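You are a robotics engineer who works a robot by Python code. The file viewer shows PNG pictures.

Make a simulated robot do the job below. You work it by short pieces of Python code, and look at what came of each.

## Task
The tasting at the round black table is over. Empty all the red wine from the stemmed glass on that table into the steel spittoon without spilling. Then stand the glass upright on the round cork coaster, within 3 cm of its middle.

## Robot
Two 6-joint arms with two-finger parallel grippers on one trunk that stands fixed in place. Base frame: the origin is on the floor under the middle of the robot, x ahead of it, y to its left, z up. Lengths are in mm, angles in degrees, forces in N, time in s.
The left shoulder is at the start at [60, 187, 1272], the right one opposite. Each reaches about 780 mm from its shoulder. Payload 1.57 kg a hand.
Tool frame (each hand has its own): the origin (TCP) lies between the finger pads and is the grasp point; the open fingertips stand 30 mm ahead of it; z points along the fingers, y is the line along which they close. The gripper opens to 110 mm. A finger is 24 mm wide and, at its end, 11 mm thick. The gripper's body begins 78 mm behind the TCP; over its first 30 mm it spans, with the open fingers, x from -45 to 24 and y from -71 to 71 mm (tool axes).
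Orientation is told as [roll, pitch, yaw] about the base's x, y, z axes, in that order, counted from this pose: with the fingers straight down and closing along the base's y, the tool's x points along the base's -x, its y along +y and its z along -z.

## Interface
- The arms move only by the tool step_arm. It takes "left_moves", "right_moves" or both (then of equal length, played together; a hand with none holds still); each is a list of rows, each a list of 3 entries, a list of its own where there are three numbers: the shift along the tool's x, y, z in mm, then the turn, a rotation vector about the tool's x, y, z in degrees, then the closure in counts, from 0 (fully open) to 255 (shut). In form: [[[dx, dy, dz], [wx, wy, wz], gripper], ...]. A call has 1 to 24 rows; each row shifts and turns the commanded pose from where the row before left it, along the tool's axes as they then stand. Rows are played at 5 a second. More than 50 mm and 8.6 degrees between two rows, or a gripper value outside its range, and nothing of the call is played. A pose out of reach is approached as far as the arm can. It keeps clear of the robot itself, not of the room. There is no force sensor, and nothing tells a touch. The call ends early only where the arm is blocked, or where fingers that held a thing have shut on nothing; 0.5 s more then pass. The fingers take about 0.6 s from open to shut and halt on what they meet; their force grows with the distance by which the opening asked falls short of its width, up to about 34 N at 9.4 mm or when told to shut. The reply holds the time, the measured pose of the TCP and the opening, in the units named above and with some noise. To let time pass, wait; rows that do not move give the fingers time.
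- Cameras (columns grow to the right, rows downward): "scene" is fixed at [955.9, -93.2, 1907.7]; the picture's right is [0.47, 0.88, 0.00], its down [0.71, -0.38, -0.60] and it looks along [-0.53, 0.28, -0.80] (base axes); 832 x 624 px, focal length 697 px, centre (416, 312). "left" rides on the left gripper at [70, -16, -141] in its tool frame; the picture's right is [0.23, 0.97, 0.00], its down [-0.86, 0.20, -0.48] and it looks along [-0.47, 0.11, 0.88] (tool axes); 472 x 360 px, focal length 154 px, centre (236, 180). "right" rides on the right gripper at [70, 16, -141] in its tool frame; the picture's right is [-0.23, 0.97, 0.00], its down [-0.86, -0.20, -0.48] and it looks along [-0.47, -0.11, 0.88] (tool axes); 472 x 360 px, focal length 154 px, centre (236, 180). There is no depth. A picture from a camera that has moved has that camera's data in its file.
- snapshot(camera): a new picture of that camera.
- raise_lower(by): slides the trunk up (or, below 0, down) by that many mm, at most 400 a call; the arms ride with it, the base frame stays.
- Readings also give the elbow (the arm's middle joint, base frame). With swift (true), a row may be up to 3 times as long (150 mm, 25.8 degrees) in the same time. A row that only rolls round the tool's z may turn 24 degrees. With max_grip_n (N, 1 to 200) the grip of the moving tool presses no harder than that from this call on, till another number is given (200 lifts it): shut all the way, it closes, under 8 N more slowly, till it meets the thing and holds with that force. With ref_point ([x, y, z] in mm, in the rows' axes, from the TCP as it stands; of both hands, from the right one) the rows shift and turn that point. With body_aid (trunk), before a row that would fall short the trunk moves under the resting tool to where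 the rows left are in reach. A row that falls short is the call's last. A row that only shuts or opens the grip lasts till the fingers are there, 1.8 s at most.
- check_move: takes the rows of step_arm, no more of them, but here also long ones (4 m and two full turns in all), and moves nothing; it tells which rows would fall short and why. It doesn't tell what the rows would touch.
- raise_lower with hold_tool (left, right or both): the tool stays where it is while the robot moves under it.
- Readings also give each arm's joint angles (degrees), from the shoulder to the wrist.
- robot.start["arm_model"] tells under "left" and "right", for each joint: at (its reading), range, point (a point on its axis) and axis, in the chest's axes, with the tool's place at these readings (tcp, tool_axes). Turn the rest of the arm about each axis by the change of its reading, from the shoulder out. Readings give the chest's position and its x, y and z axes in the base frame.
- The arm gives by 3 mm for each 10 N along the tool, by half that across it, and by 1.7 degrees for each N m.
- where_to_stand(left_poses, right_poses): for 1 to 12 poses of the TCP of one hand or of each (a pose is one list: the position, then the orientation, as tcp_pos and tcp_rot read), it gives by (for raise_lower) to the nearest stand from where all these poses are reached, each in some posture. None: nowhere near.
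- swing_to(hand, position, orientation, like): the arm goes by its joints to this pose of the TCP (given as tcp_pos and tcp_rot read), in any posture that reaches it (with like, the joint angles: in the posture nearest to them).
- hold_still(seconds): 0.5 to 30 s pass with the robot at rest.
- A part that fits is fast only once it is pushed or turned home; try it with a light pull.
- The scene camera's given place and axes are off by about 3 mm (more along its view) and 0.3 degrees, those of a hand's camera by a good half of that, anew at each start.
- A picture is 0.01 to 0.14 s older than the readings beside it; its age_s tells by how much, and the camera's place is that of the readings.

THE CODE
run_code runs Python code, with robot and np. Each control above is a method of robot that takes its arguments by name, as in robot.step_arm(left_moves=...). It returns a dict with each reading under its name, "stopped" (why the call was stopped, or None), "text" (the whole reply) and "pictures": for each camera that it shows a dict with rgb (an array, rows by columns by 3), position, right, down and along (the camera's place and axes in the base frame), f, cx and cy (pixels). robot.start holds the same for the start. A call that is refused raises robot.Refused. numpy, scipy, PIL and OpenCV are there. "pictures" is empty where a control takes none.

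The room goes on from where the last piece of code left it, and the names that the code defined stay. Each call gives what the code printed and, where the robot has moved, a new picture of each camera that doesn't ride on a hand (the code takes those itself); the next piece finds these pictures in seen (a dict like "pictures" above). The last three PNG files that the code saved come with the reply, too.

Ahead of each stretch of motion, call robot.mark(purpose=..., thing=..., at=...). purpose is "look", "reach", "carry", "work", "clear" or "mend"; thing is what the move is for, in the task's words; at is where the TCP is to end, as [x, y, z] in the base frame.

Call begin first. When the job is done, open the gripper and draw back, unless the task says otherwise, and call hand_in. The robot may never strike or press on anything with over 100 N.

Request:
begin()

```text
The code runs in /workdir/runs/start0.
t: 0.0
left_tcp_pos: [332.2, 234.0, 1440.1]
left_tcp_rot: [0.0, 0.0, 0.0]
left_finger_gap: 109.9
left_joint angles: [9.6, 5.2, 0.0, 61.2, 0.0, 113.5, -9.6]
left_elbow: [121.0, 199.9, 1553.1]
right_tcp_pos: [341.0, -44.9, 1411.1]
right_tcp_rot: [-0.1, 0.1, 0.0]
right_finger_gap: 109.9
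right_joint angles: [-26.9, 10.6, 0.0, 61.6, 0.0, 107.8, 26.9]
right_elbow: [136.8, -151.8, 1546.7]
trunk travel left (down, up): [-800.0, 190.0]
chest position: [0.1, 0.6, 1271.7]
chest axes: [[1.0, -0.0002, -0.0006], [0.0002, 1.0, -0.0005], [0.0006, 0.0005, 1.0]]
at 0 s; pictures: scene
```

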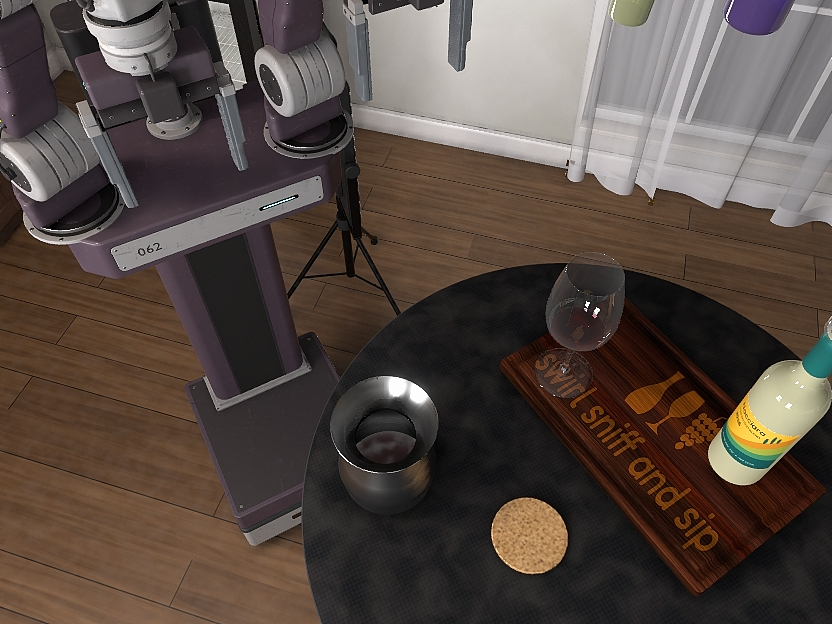

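```python
from PIL import Image
import json, cv2
print(robot.start.keys())
print(robot.start['text'])
print(robot.start['arm_model'])
P={}
for c in ['scene','left','right']:
    r=robot.snapshot(camera=c)
    p=r['pictures'][c]; P[c]=p
    print(c,{k:v for k,v in p.items() if k!='rgb'})
    Image.fromarray(p['rgb']).resize((p['rgb'].shape[1]*2,p['rgb'].shape[0]*2),Image.LANCZOS).save(f'{c}0.png')
```

```text
dict_keys(['stopped', 'text', 't', 'left_tcp_pos', 'left_tcp_rot', 'left_finger_gap', 'left_joint angles', 'left_elbow', 'right_tcp_pos', 'right_tcp_rot', 'right_finger_gap', 'right_joint angles', 'right_elbow', 'trunk travel left (down, up)', 'chest position', 'chest axes', 'pictures', 'arm_model'])
t: 0.0
left_tcp_pos: [332.2, 234.0, 1440.1]
left_tcp_rot: [0.0, 0.0, 0.0]
left_finger_gap: 109.9
left_joint angles: [9.6, 5.2, 0.0, 61.2, 0.0, 113.5, -9.6]
left_elbow: [121.0, 199.9, 1553.1]
right_tcp_pos: [341.0, -44.9, 1411.1]
right_tcp_rot: [-0.1, 0.1, 0.0]
right_finger_gap: 109.9
right_joint angles: [-26.9, 10.6, 0.0, 61.6, 0.0, 107.8, 26.9]
right_elbow: [136.8, -151.8, 1546.7]
trunk travel left (down, up): [-800.0, 190.0]
chest position: [0.1, 0.6, 1271.7]
chest axes: [[1.0, -0.0002, -0.0006], [0.0002, 1.0, -0.0005], [0.0006, 0.0005, 1.0]]
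{'left': {'at': [9.59, 5.21, 0.0, 61.25, -0.01, 113.55, -9.6], 'range': [[-129.0, 129.0], [-18.0, 155.0], [0.0, 0.0], [2.0, 147.0], [-164.0, 164.0], [-55.0, 115.0], [-172.0, 172.0]], 'point': [[59.3, 186.8, -99.5], [59.3, 186.8, 0.5], [66.9, 188.0, 85.8], [117.5, 196.5, 282.0], [177.0, 206.5, 344.8], [331.4, 232.6, 413.1], [331.4, 232.6, 343.1]], 'axis': [[-0.0006, -0.0005, 1.0], [-0.1666, 0.986, 0.0004], [0.0, 0.0, 0.0], [-0.1666, 0.986, 0.0004], [-0.9037, -0.1525, -0.4001], [-0.1666, 0.986, 0.0005], [-0.0006, -0.0006, 1.0]], 'slides': [False, False, False, False, False, False, False], 'tcp': [331.5, 232.7, 170.1], 'tool_axes': [[-1.0, 0.0002, -0.0006], [0.0002, 1.0, 0.0006], [0.0006, 0.0006, -1.0]]}, 'right': {'at': [-26.87, 10.59, 0.0, 61.57, -0.01, 107.84, 26.87], 'range': [[-129.0, 129.0], [-18.0, 155.0], [0.0, 0.0], [2.0, 147.0], [-164.0, 164.0], [-55.0, 115.0], [-172.0, 172.0]], 'point': [[59.3, -187.9, -99.7], [59.3, -188.0, 0.3], [73.3, -180.9, 84.5], [135.3, -149.5, 275.0], [194.4, -119.6, 331.5], [339.5, -46.1, 384.0], [339.5, -46.1, 314.0]], 'axis': [[0.0006, 0.0005, -1.0], [-0.4519, 0.892, 0.0002], [0.0, 0.0, 0.0], [-0.4519, 0.892, 0.0002], [0.849, 0.4301, 0.307], [-0.4519, 0.8921, 0.0001], [0.0007, 0.0004, -1.0]], 'slides': [False, False, False, False, False, False, False], 'tcp': [339.6, -46.0, 141.0], 'tool_axes': [[-1.0, 0.0, -0.0007], [0.0, 1.0, 0.0004], [0.0007, 0.0004, -1.0]]}}
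scene {'position': array([ 955.9,  -93.2, 1907.7]), 'right': array([0.474 , 0.8805, 0.    ]), 'down': array([ 0.7059, -0.38  , -0.5978]), 'along': array([-0.5263,  0.2833, -0.8017]), 'f': 696.9, 'cx': 416.0, 'cy': 312.0, 'age_s': 0.065}
left {'position': array([ 263.1,  216.7, 1581.6]), 'right': array([-2.250e-01,  9.743e-01, -5.000e-04]), 'down': array([0.8556, 0.1978, 0.4784]), 'along': array([ 0.4663,  0.1073, -0.8782]), 'f': 154.1, 'cx': 236.0, 'cy': 180.0, 'age_s': 0.028}
right {'position': array([ 269.9,  -28.1, 1552.4]), 'right': array([2.277e-01, 9.737e-01, 1.000e-04]), 'down': array([ 0.8551, -0.2   ,  0.4783]), 'along': array([ 0.4657, -0.1088, -0.8782]), 'f': 154.1, 'cx': 236.0, 'cy': 180.0, 'age_s': 0.05}
at 0 s; pictures: scene0.png, left0.png, right0.png
```

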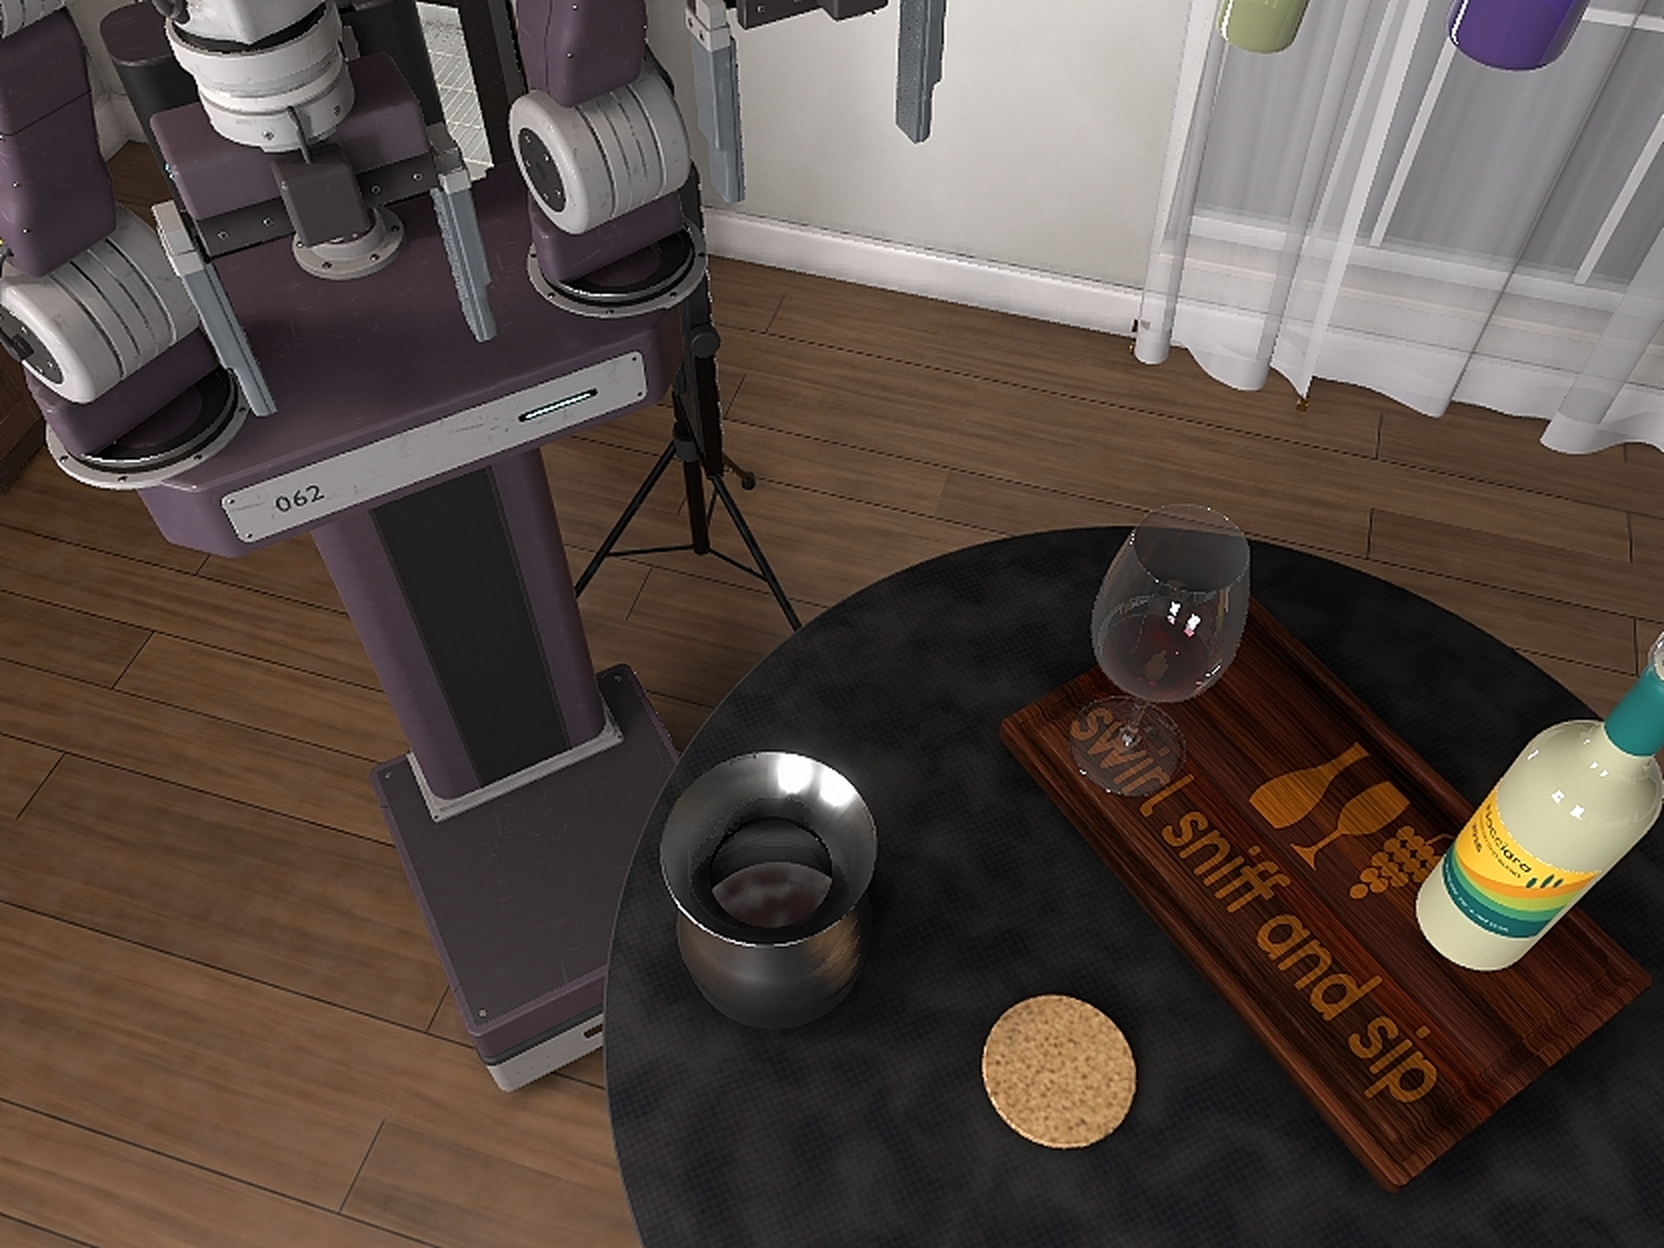

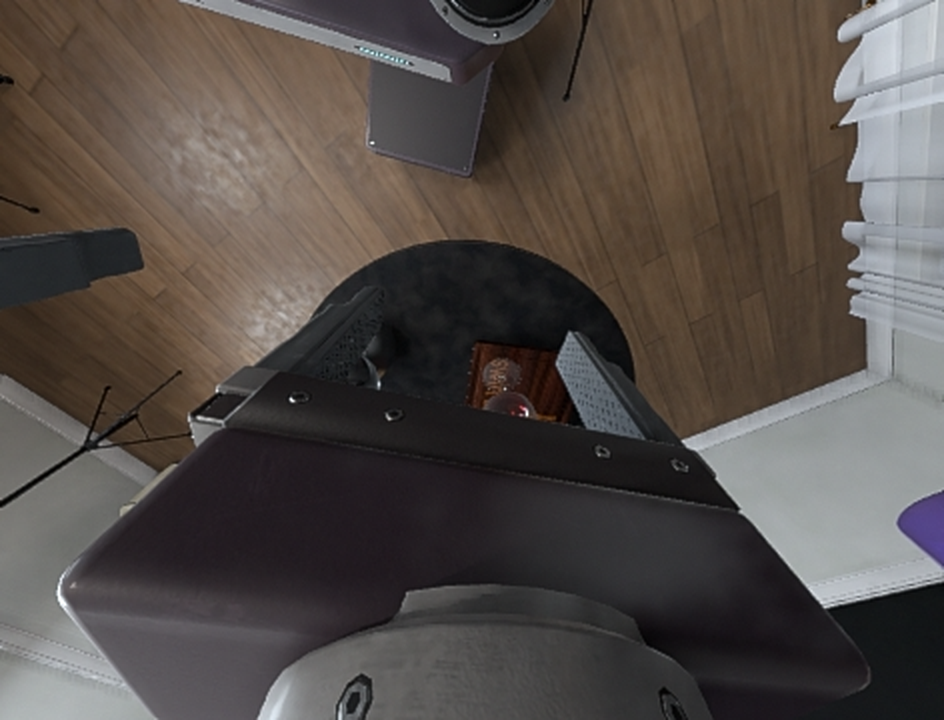

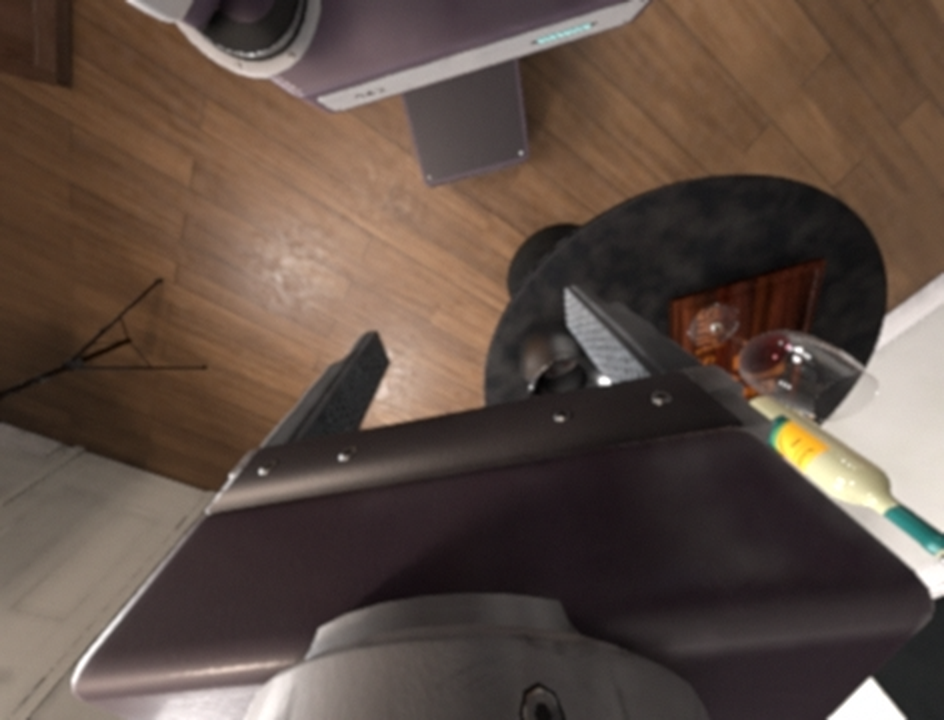

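```python
from PIL import ImageDraw
def crop(p,box,s,name,grid=10,gamma=1.0):
    a=p['rgb'] if isinstance(p,dict) else p
    a=(255*(a/255.)**gamma).astype(np.uint8)
    im=Image.fromarray(a).crop(box).resize(((box[2]-box[0])*s,(box[3]-box[1])*s),Image.BICUBIC)
    d=ImageDraw.Draw(im)
    for x in range((box[0]//grid+1)*grid,box[2],grid):
        X=(x-box[0])*s; d.line([X,0,X,8],fill='yellow'); d.text((X+2,8),str(x),fill='yellow')
    for y in range((box[1]//grid+1)*grid,box[3],grid):
        Y=(y-box[1])*s; d.line([0,Y,8,Y],fill='yellow'); d.text((10,Y-4),str(y),fill='yellow')
    im.save(name); return im
def ray(p,u,v):
    d=p['along']+p['right']*(u-p['cx'])/p['f']+p['down']*(v-p['cy'])/p['f']
    return np.array(p['position'],float),d/np.linalg.norm(d)
def proj(p,X):
    X=np.asarray(X,float)-p['position']
    z=X@p['along']
    return np.stack([p['cx']+p['f']*(X@p['right'])/z,p['cy']+p['f']*(X@p['down'])/z],-1)
def tri(*obs):
    A=np.zeros((3,3));b=np.zeros(3)
    for p,u,v in obs:
        o,d=ray(p,u,v);M=np.eye(3)-np.outer(d,d);A+=M;b+=M@o
    X=np.linalg.solve(A,b)
    return X.round(1),[(proj(p,X)-[u,v]).round(1) for p,u,v in obs]
def onz(p,u,v,z):
    o,d=ray(p,u,v);return o+d*(z-o[2])/d[2]
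def avg(c,n=6):
    ps=[robot.snapshot(camera=c)['pictures'][c] for i in range(n)]
    p=dict(ps[0]); p['rgb']=np.mean([q['rgb'] for q in ps],0).round().astype(np.uint8)
    for k in ['position','right','down','along']: p[k]=np.mean([q[k] for q in ps],0)
    return p
S0=avg('scene');L0=avg('left');R0=avg('right')
crop(S0,(490,240,670,420),6,'a.png',gamma=0.7)
crop(L0,(160,110,330,230),7,'b.png',gamma=0.7)
crop(R0,(320,110,472,290),7,'c.png',gamma=0.7)
```

```text
at 0 s; pictures: a.png, b.png, c.png
```

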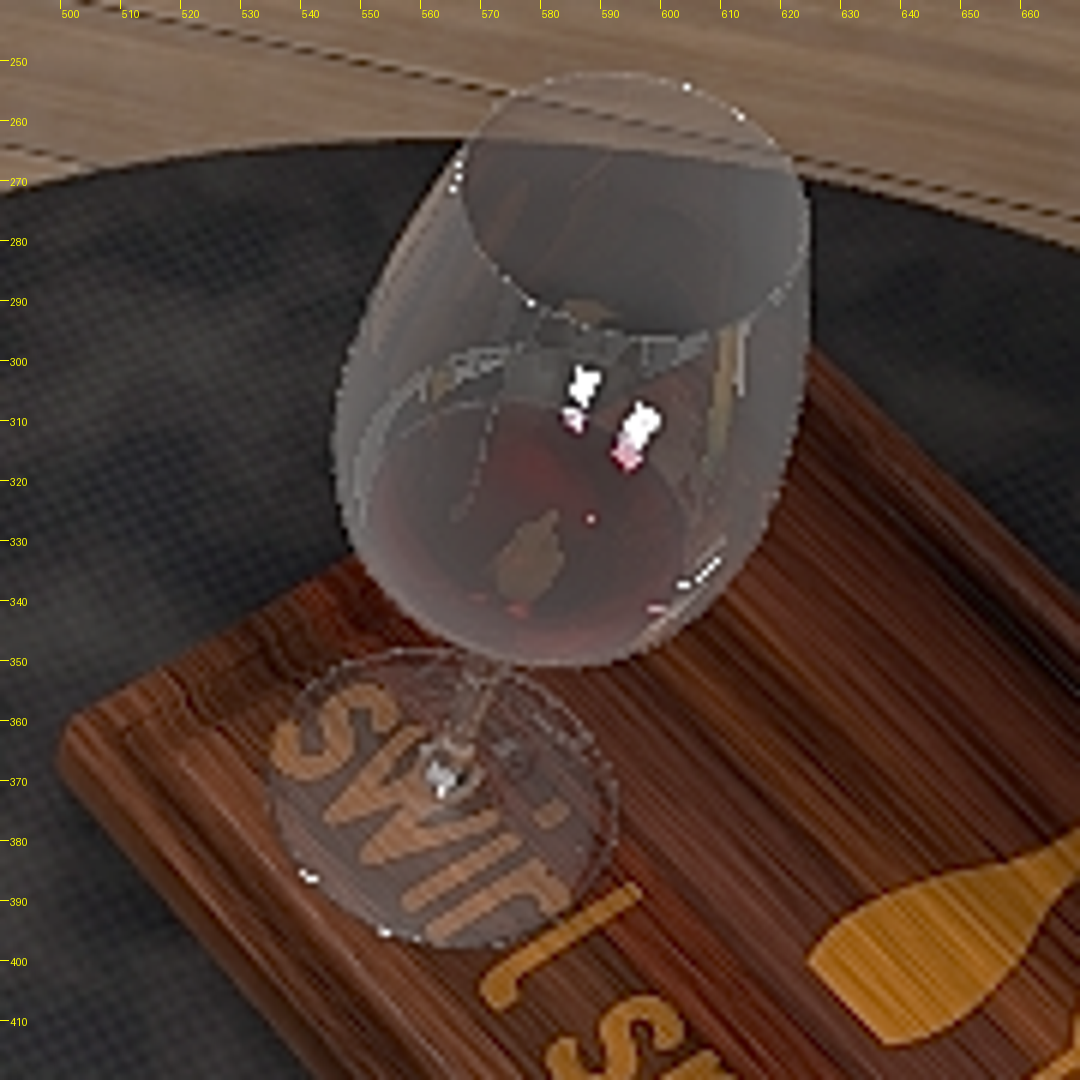

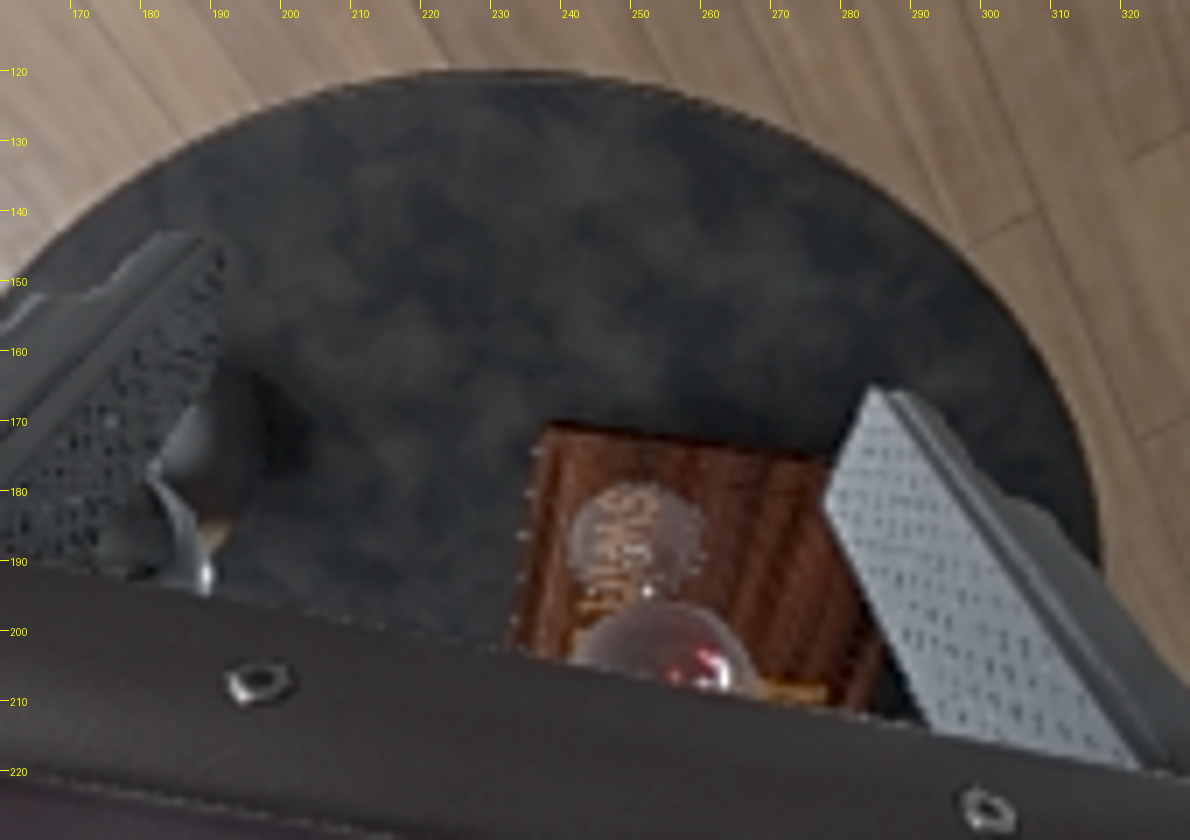

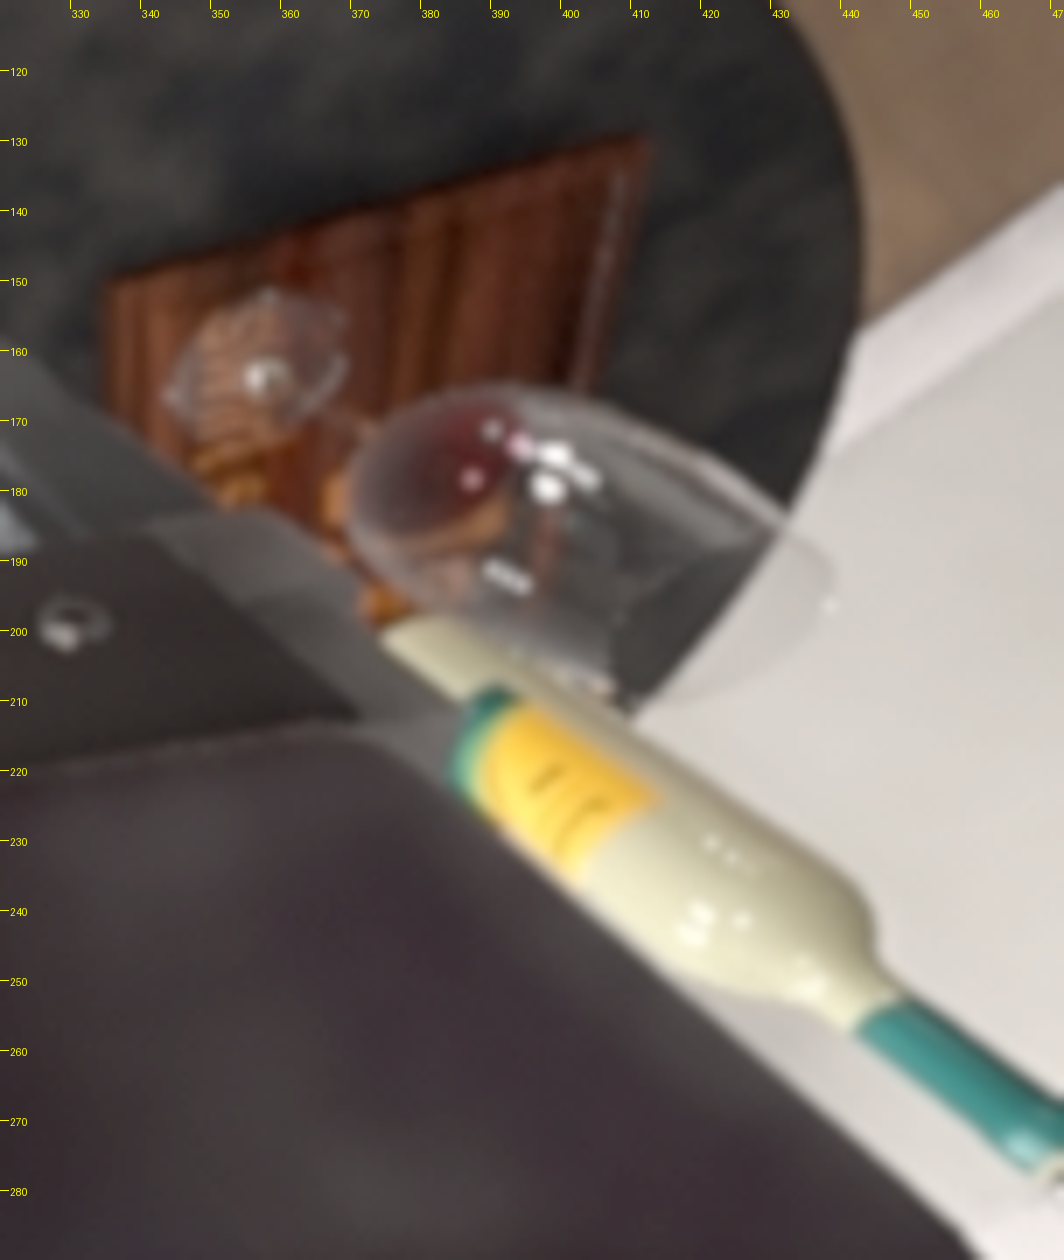

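```python
print('foot',tri((S0,563.7,373),(L0,251,187),(R0,356.7,162.7)))
print('corner',tri((S0,501,361),(L0,238,170.5),(R0,335,150.3)))
print('rim',tri((S0,595.5,274),(R0,423,197.5)))
print('bottle top',tri((S0,838,325),(R0,473,277)))
crop(S0,(310,360,460,530),7,'a.png',gamma=0.55)
crop(S0,(470,480,590,590),8,'b.png',gamma=0.7)
crop(R0,(230,130,330,210),10,'c.png',gamma=0.6)
```

```text
foot (array([ 579.5,  355.8, 1024.3]), [array([-1.4,  0.9]), array([0.3, 0.5]), array([ 0.2, -0.3])])
corner (array([ 516.8,  283.7, 1019.3]), [array([-2.9,  2.7]), array([ 0.1, -0.1]), array([ 1.9, -0.1])])
rim (array([ 578.2,  359.1, 1250.2]), [array([-0.6,  0.9]), array([0.8, 0. ])])
bottle top (array([ 798.9,  471.5, 1331.1]), [array([-3.9,  6. ]), array([5.1, 1.4])])
at 0 s; pictures: a.png, b.png, c.png
```

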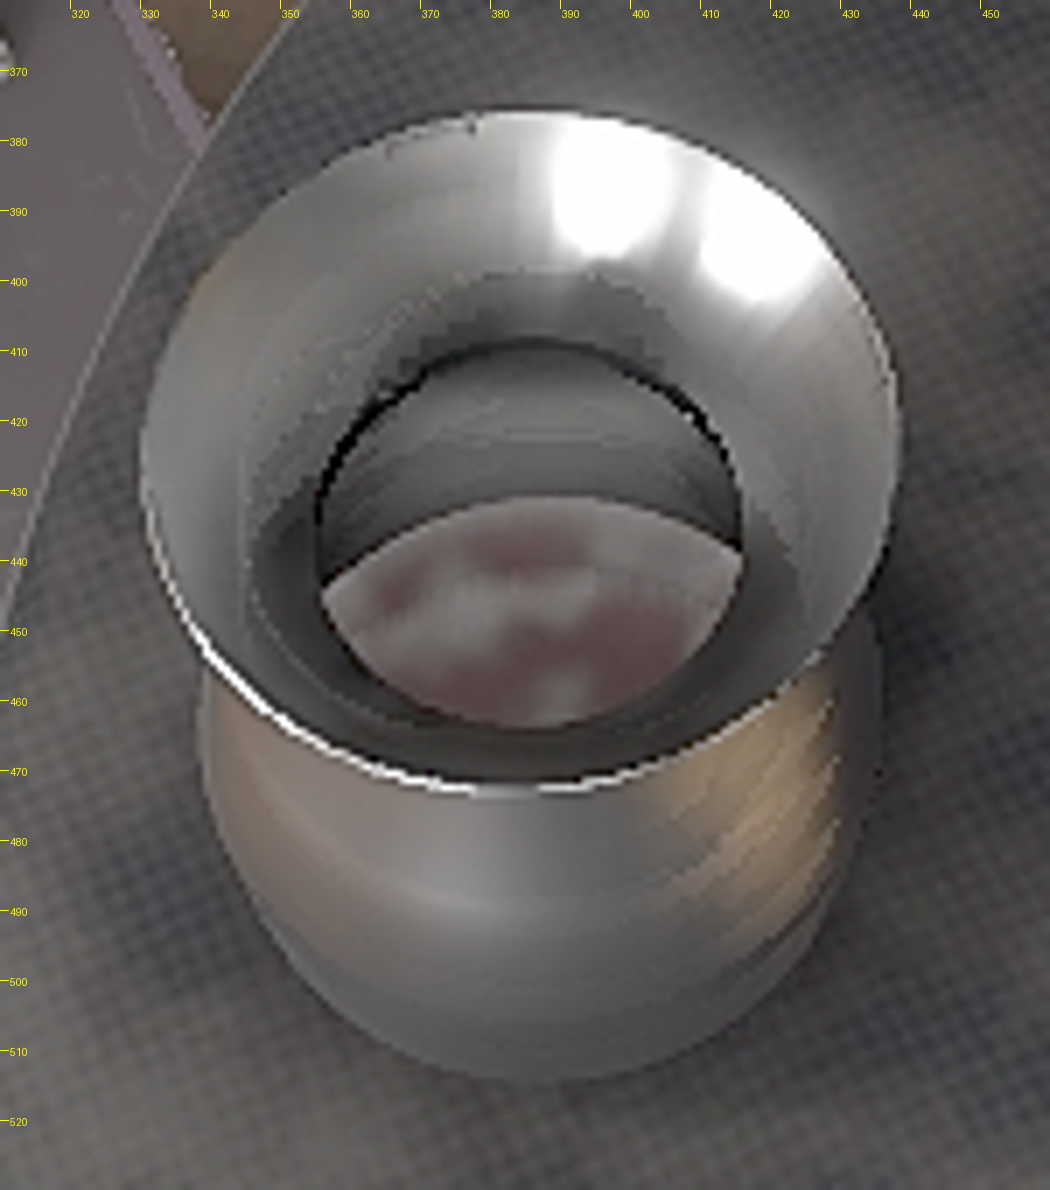

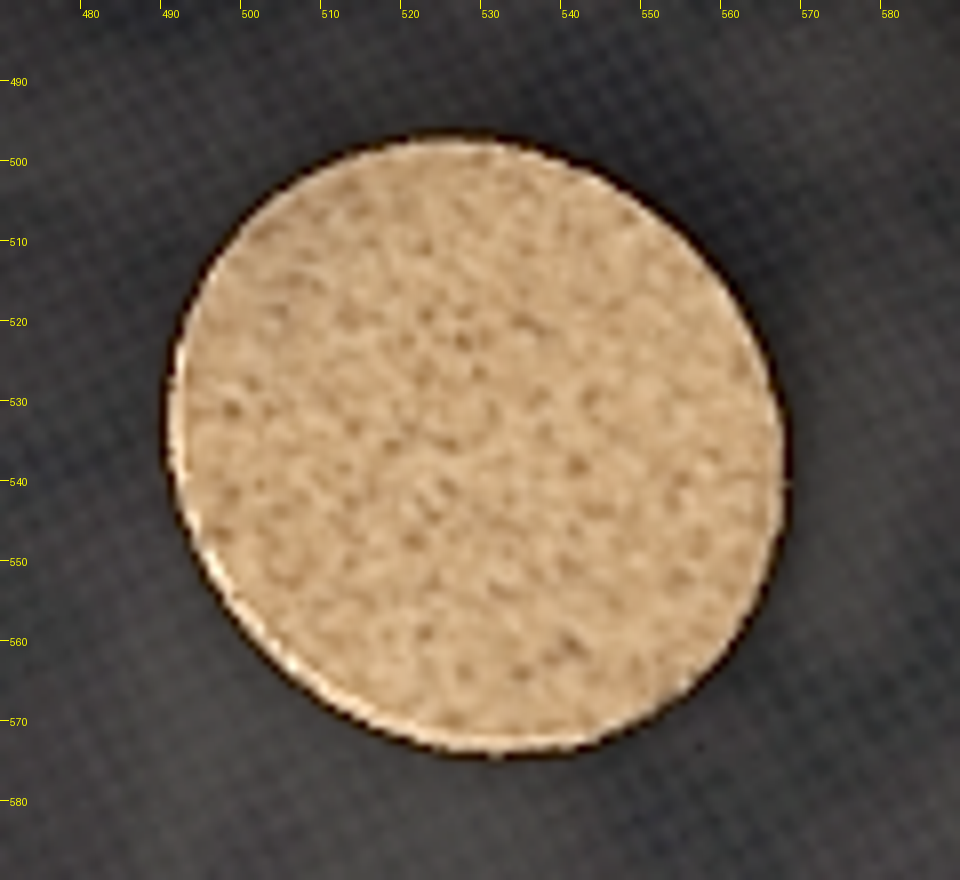

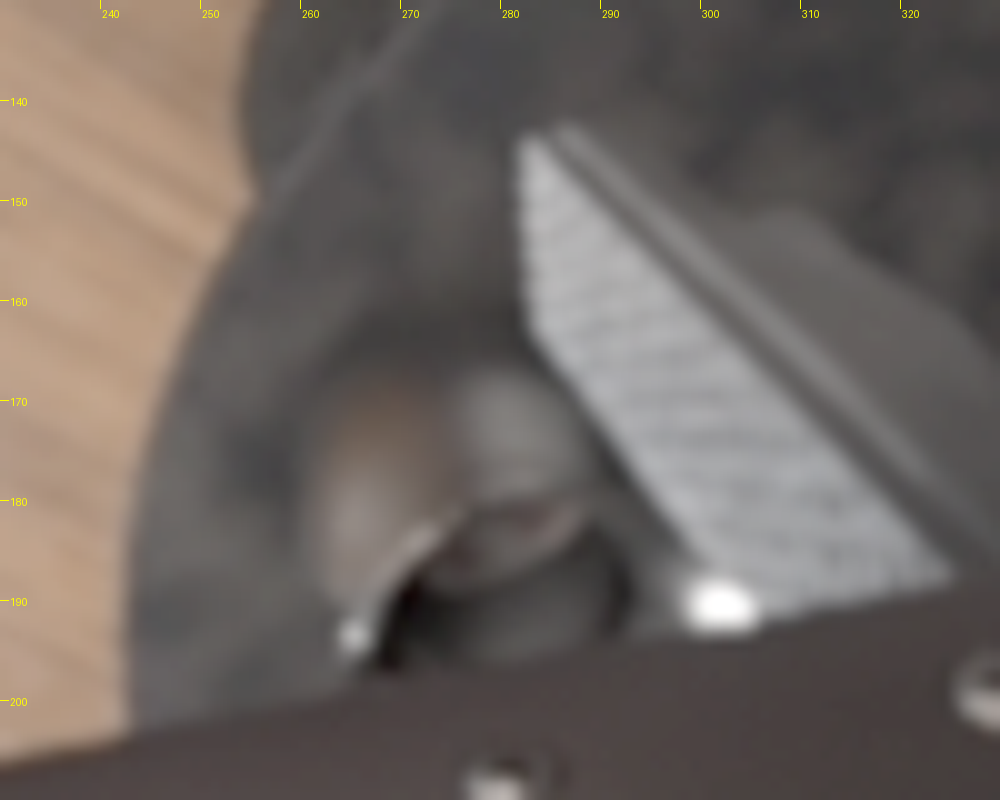

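```python
from scipy.optimize import least_squares
from scipy.ndimage import map_coordinates
def circ(c,r,n=180):
    t=np.linspace(0,2*np.pi,n,endpoint=False)
    return np.stack([c[0]+r*np.cos(t),c[1]+r*np.sin(t),c[2]+0*t],1)
def fitc(p,pts,z):
    X=np.array([onz(p,u,v,z) for u,v in pts])
    s=least_squares(lambda q:np.hypot(X[:,0]-q[0],X[:,1]-q[1])-q[2],[*X[:,:2].mean(0),50])
    return s.x.round(1),np.std(s.fun).round(2)
def overlay(p,box,s,name,curves,gamma=0.7):
    im=crop(p,box,s,name,grid=20,gamma=gamma);d=ImageDraw.Draw(im)
    for c in curves:
        for u,v in np.atleast_2d(proj(p,c)):
            X=(u-box[0])*s;Y=(v-box[1])*s
            d.ellipse([X-1,Y-1,X+1,Y+1],fill='lime')
    im.save(name)
tS=[(303,520),(320,620),(330,395),(400,314),(500,270),(560,263),(650,276),(750,321),(795,355)]
tL=[(232,119.8),(200,124.5),(170,141),(270,127),(300,146),(316.5,180)]
tR=[(242.5,190),(250,159),(300,106),(360,87.5),(420,103),(443,135),(433,183),(415,207)]
for z in [980,1000,1010,1020]:
    print(z,fitc(S0,tS,z),fitc(L0,tL,z),fitc(R0,tR,z))
# refine the table edge automatically
def edges(p,c,r,w=5):
    out=[]
    a=p['rgb'].astype(float); g=a[...,0]
    C=circ(c,r,240);C2=circ(c,r+5,240)
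    U=proj(p,C);U2=proj(p,C2)
    for i in range(240):
        if (C[i]-p['position'])@p['along']<50: continue
        t=U[(i+1)%240]-U[i-1];n=np.array([t[1],-t[0]]);n/=np.linalg.norm(n)
        if n@(U2[i]-U[i])<0:n=-n
        s=np.arange(-w,w+.01,.1);q=U[i]+s[:,None]*n
        if q.min()<1 or q[:,0].max()>g.shape[1]-2 or q[:,1].max()>g.shape[0]-2: continue
        v=map_coordinates(g,[q[:,1]-.5,q[:,0]-.5],order=1)
        b=map_coordinates(a[...,2],[q[:,1]-.5,q[:,0]-.5],order=1)
        lo=v[:15].mean();hi=v[-15:].mean()
        if lo<60 and hi>lo+35 and (hi-b[-15:].mean()>20 or hi>150):
            k=np.argmax(v>(lo+hi)/2); out.append(q[k])
    return np.array(out)
E=[]
for p,t in [(S0,tS),(L0,tL),(R0,tR)]:
    q,_=fitc(p,t,1005);e=edges(p,[q[0],q[1],1005],q[2]);E.append((p,e));print(len(e),fitc(p,e,1005))
def res(q):
    o=[]
    for p,e in E:
        X=np.array([onz(p,u,v,q[2]) for u,v in e]);o+=list(np.hypot(X[:,0]-q[0],X[:,1]-q[1])-q[3])
    return o
s=least_squares(res,[650,300,1005,330],loss='soft_l1');print(s.x,np.std(s.fun))
```

```text
980 (array([736.2, 313.5, 411.7]), np.float64(0.75)) (array([734. , 309. , 404.6]), np.float64(1.52)) (array([741.3, 307.1, 410.2]), np.float64(3.76))
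1000 (array([741. , 304.7, 402.8]), np.float64(0.73)) (array([718.3, 305.9, 391.2]), np.float64(1.47)) (array([724.8, 295.4, 395.9]), np.float64(3.63))
1010 (array([743.3, 300.3, 398.4]), np.float64(0.72)) (array([710.5, 304.4, 384.4]), np.float64(1.45)) (array([716.6, 289.5, 388.7]), np.float64(3.56))
1020 (array([745.7, 296. , 393.9]), np.float64(0.72)) (array([702.7, 302.8, 377.7]), np.float64(1.42)) (array([708.3, 283.7, 381.6]), np.float64(3.49))
72 (array([743.3, 303.3, 401.5]), np.float64(0.71))
88 (array([723.3, 304.2, 392.8]), np.float64(1.96))
113 (array([722.7, 293.4, 393.8]), np.float64(2.27))
[734.37730207 304.60957879 990.54498943 402.7580234 ] 3.3293595766065125
at 0 s; pictures: none, as the robot has not moved
```

```python
def P7(pts,box,s): return [(box[0]+x/s,box[1]+y/s) for x,y in pts]
rimS=P7([(530,107),(140,460),(902,430),(515,797),(200,655),(820,660),(215,260),(820,232),(360,772),(690,752),(380,135),(690,140)],(310,360),7)
thr=P7([(530,345),(320,520),(742,540),(530,727),(380,408),(690,415),(380,672),(680,668)],(310,360),7)
body=P7([(198,720),(882,690),(540,1082),(300,970),(800,950),(220,850),(865,820)],(310,360),7)
for z in [1100,1120,1140,1160]: print(z,'rim',fitc(S0,rimS,z),'thr',fitc(S0,thr,z))
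for z in [1000,1020,1040,1060]: print(z,'body',fitc(S0,body,z))
coS=P7([(450,137),(170,420),(783,470),(500,748),(260,205),(680,690),(280,660),(680,240)],(470,480),8)
for z in [990,1000,1010]: print(z,'coaster',fitc(S0,coS,z))
grim=P7([(610,72),(687,87),(741,117),(808,215),(778,295),(660,336),(586,326),(531,302),(460,180),(512,95)],(490,240),6)
gfoot=P7([(420,648),(266,780),(308,877),(385,932),(470,948),(618,810),(585,735),(310,688),(580,905)],(490,240),6)
for z in [1235,1250]: print(z,'grim',fitc(S0,grim,z))
for z in [1005,1015,1025]: print(z,'gfoot',fitc(S0,gfoot,z))
print('purple',tri((S0,757,12),(L0,462,262)))
# kinematics
from scipy.spatial.transform import Rotation as Rot
AM=robot.start['arm_model']['left']
def fk(q,chest=np.array([0.1,0.6,1271.7]),allp=False):
    R=np.eye(3);t=np.zeros(3);pts=[]
    for i in range(7):
        a=np.array(AM['axis'][i]);p=np.array(AM['point'][i])
        pts.append(R@p+t+chest)
        if not a.any(): continue
        Ri=Rot.from_rotvec(a/np.linalg.norm(a)*np.radians(q[i]-AM['at'][i])).as_matrix()
        t=t+R@(p-Ri@p);R=R@Ri
    o=(R@np.array(AM['tcp'])+t+chest,R@np.array(AM['tool_axes']).T)
    return (*o,pts) if allp else o
RB=np.diag([-1.,1,-1])
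def rpy2R(r): return Rot.from_euler('xyz',r,degrees=True).as_matrix()@RB
def R2rpy(R): return Rot.from_matrix(R@RB).as_euler('xyz',degrees=True)
def ik(p,R,q0,cz):
    ch=np.array([0.1,0.6,cz]);idx=[0,1,3,4,5,6]
    def f(x):
        q=np.zeros(7);q[idx]=x;pp,RR=fk(q,ch)
        return np.r_[pp-p,200*Rot.from_matrix(RR@R.T).as_rotvec()]
    s=least_squares(f,np.array(q0,float)[idx]);q=np.zeros(7);q[idx]=s.x
    return q,np.linalg.norm(s.fun)
print(fk(robot.start['left_joint angles']))
for cz in [1272,1220,1180,1150]:
    print(cz,ik(np.array([570,354,1085]),rpy2R([0,-70,18]),[18,40,0,110,0,-40,0],cz)[0].round(1), ik(np.array([735,165,1065]),rpy2R([0,-70,-2]),[18,40,0,110,0,-40,0],cz)[0].round(1),ik(np.array([480,325,1105]),rpy2R([0,-70,18]),[18,40,0,110,0,-40,0],cz)[0].round(1))
```

```text
1100 rim (array([563. ,  71.9,  70.6]), np.float64(0.49)) thr (array([581.2,  64.6,  38.2]), np.float64(0.34))
1120 rim (array([572.8,  67.8,  68.9]), np.float64(0.48)) thr (array([590.5,  60.7,  37.3]), np.float64(0.33))
1140 rim (array([582.5,  63.7,  67.1]), np.float64(0.47)) thr (array([599.8,  56.8,  36.4]), np.float64(0.32))
1160 rim (array([592.2,  59.6,  65.4]), np.float64(0.46)) thr (array([609. ,  52.9,  35.4]), np.float64(0.31))
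1000 body (array([576.4,  65.8,  67.8]), np.float64(1.38))
1020 body (array([584.8,  62.3,  66.3]), np.float64(1.35))
1040 body (array([593.1,  58.8,  64.8]), np.float64(1.32))
1060 body (array([601.5,  55.3,  63.3]), np.float64(1.29))
990 coaster (array([748.5, 189.1,  50.8]), np.float64(0.27))
1000 coaster (array([750.8, 186. ,  50.3]), np.float64(0.26))
1010 coaster (array([753.1, 183. ,  49.7]), np.float64(0.26))
1235 grim (array([568.1, 371.2,  36.1]), np.float64(0.31))
1250 grim (array([576.7, 360.9,  35.3]), np.float64(0.3))
1005 gfoot (array([570.2, 368.6,  44. ]), np.float64(0.47))
1015 gfoot (array([574.5, 363.5,  43.5]), np.float64(0.46))
1025 gfoot (array([578.8, 358.4,  43. ]), np.float64(0.46))
purple (array([ 427. ,  681.6, 1415.5]), [array([-4. ,  8.4]), array([9.6, 4.5])])
(array([ 331.87453064,  233.3557798 , 1442.03805591]), array([[-9.99997021e-01,  9.48587313e-05,  2.51964488e-03],
       [ 9.64196825e-05,  9.99999905e-01,  7.62362727e-04],
       [-2.51969169e-03,  7.62484032e-04, -9.99996895e-01]]))
1272 [ 1.810e+01  5.370e+01  0.000e+00  1.205e+02 -1.000e-01 -6.410e+01
  0.000e+00] [ -1.8  70.1   0.   76.   -0.3 -36.2   0.2] [ 18.2  47.5   0.  144.4  -0.2 -81.8  -0. ]
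1220 [ 1.810e+01  4.330e+01  0.000e+00  1.238e+02 -2.000e-01 -5.710e+01
  1.000e-01] [ -1.8  61.8   0.   80.5  -0.3 -32.2   0.2] [ 18.2  33.6   0.  147.6  -0.3 -71.1   0. ]
1180 [ 1.810e+01  3.550e+01  0.000e+00  1.249e+02 -2.000e-01 -5.040e+01
  1.000e-01] [ -1.8  55.9   0.   82.3  -0.3 -28.2   0.3] [ 1.820e+01  2.280e+01  0.000e+00  1.481e+02 -3.000e-01 -6.090e+01
  1.000e-01]
1150 [ 1.810e+01  3.000e+01  0.000e+00  1.248e+02 -2.000e-01 -4.480e+01
  1.000e-01] [ -1.8  51.9   0.   82.7  -0.4 -24.6   0.3] [ 1.830e+01  1.510e+01  0.000e+00  1.474e+02 -3.000e-01 -5.240e+01
  1.000e-01]
at 0 s; pictures: none, as the robot has not moved
```

```python
from scipy.interpolate import PchipInterpolator, CubicSpline
silS=P7([(440,180),(400,240),(365,310),(340,385),(332,450),(340,520),(375,585),(430,632),(490,658),(560,667),(630,655),(690,620),(740,570),(778,500),(800,420),(810,320)],(490,240),6)
silR=P7([(346,490),(360,450),(400,412),(450,390),(510,381),(580,392),(650,422),(720,463),(780,510),(350,530),(380,575),(420,612),(560,690)],(320,110),7)
def sil_res(p,pts,cx,cy,zs,rs):
    o=[]
    for u,v in pts:
        c,d=ray(p,u,v);X=c+d*((zs-c[2])/d[2])[:,None]
        o.append(np.min(np.hypot(X[:,0]-cx,X[:,1]-cy)-rs))
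    return np.array(o)
def prof(q,ztop=1250,rt=35.3):
    zb,zm,rm,e=q
    t=np.linspace(0,np.pi/2,60)
    z1=zm-(zm-zb)*np.cos(t);r1=rm*np.sin(t)
    s=np.linspace(0,1,60);z2=zm+(ztop-zm)*s;r2=rm-(rm-rt)*s**e
    return np.r_[z1,z2],np.r_[r1,r2]
s=least_squares(lambda q:np.r_[sil_res(S0,silS,576.7,360.9,*prof(q[:4])),0.5*sil_res(R0,silR,576.7+q[4],360.9+q[5],*prof(q[:4])),0.2*q[4:]],[1120,1165,50,1.7,0,0])
print(s.x,s.fun.round(1))
zs,rs=prof(s.x[:4])
cur=[circ([576.7,360.9,z],r,60) for z,r in list(zip(zs,rs))[::17]]+[circ([576.7,360.9,1020],43.3,60),np.array([[576.7,360.9,z] for z in range(1020,1120,10)])]
overlay(S0,(490,240,670,420),6,'a.png',cur)
overlay(R0,(320,110,472,290),7,'b.png',cur)
wine=P7([(372,500),(420,425),(500,400),(640,450),(688,540),(660,600),(560,630),(430,590)],(490,240),6)
for z in [1130,1140,1150]: print(z,fitc(S0,wine,z))
crop(S0,(50,0,290,220),5,'c.png',gamma=0.7,grid=20)
```

```text
[1115.72214779 1166.49861049   48.5233262     2.00877774    6.13083528
   -3.12500279] [-0.9 -0.5 -0.3 -0.3 -0.5  0.6  0.8  0.2 -0.2 -0.2 -0.1 -0.7 -0.5  0.2
  0.2 -0.2 -0.6 -0.3  0.1  0.5  0.8  0.5  0.5  0.4 -0.1 -0.4 -0.2  1.2
  2.7  1.2 -0.6]
1130 (array([571.7, 366.8,  34. ]), np.float64(1.34))
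1140 (array([576.6, 360.9,  33.5]), np.float64(1.32))
1150 (array([581.5, 355. ,  33.1]), np.float64(1.3))
at 0 s; pictures: a.png, b.png, c.png
```

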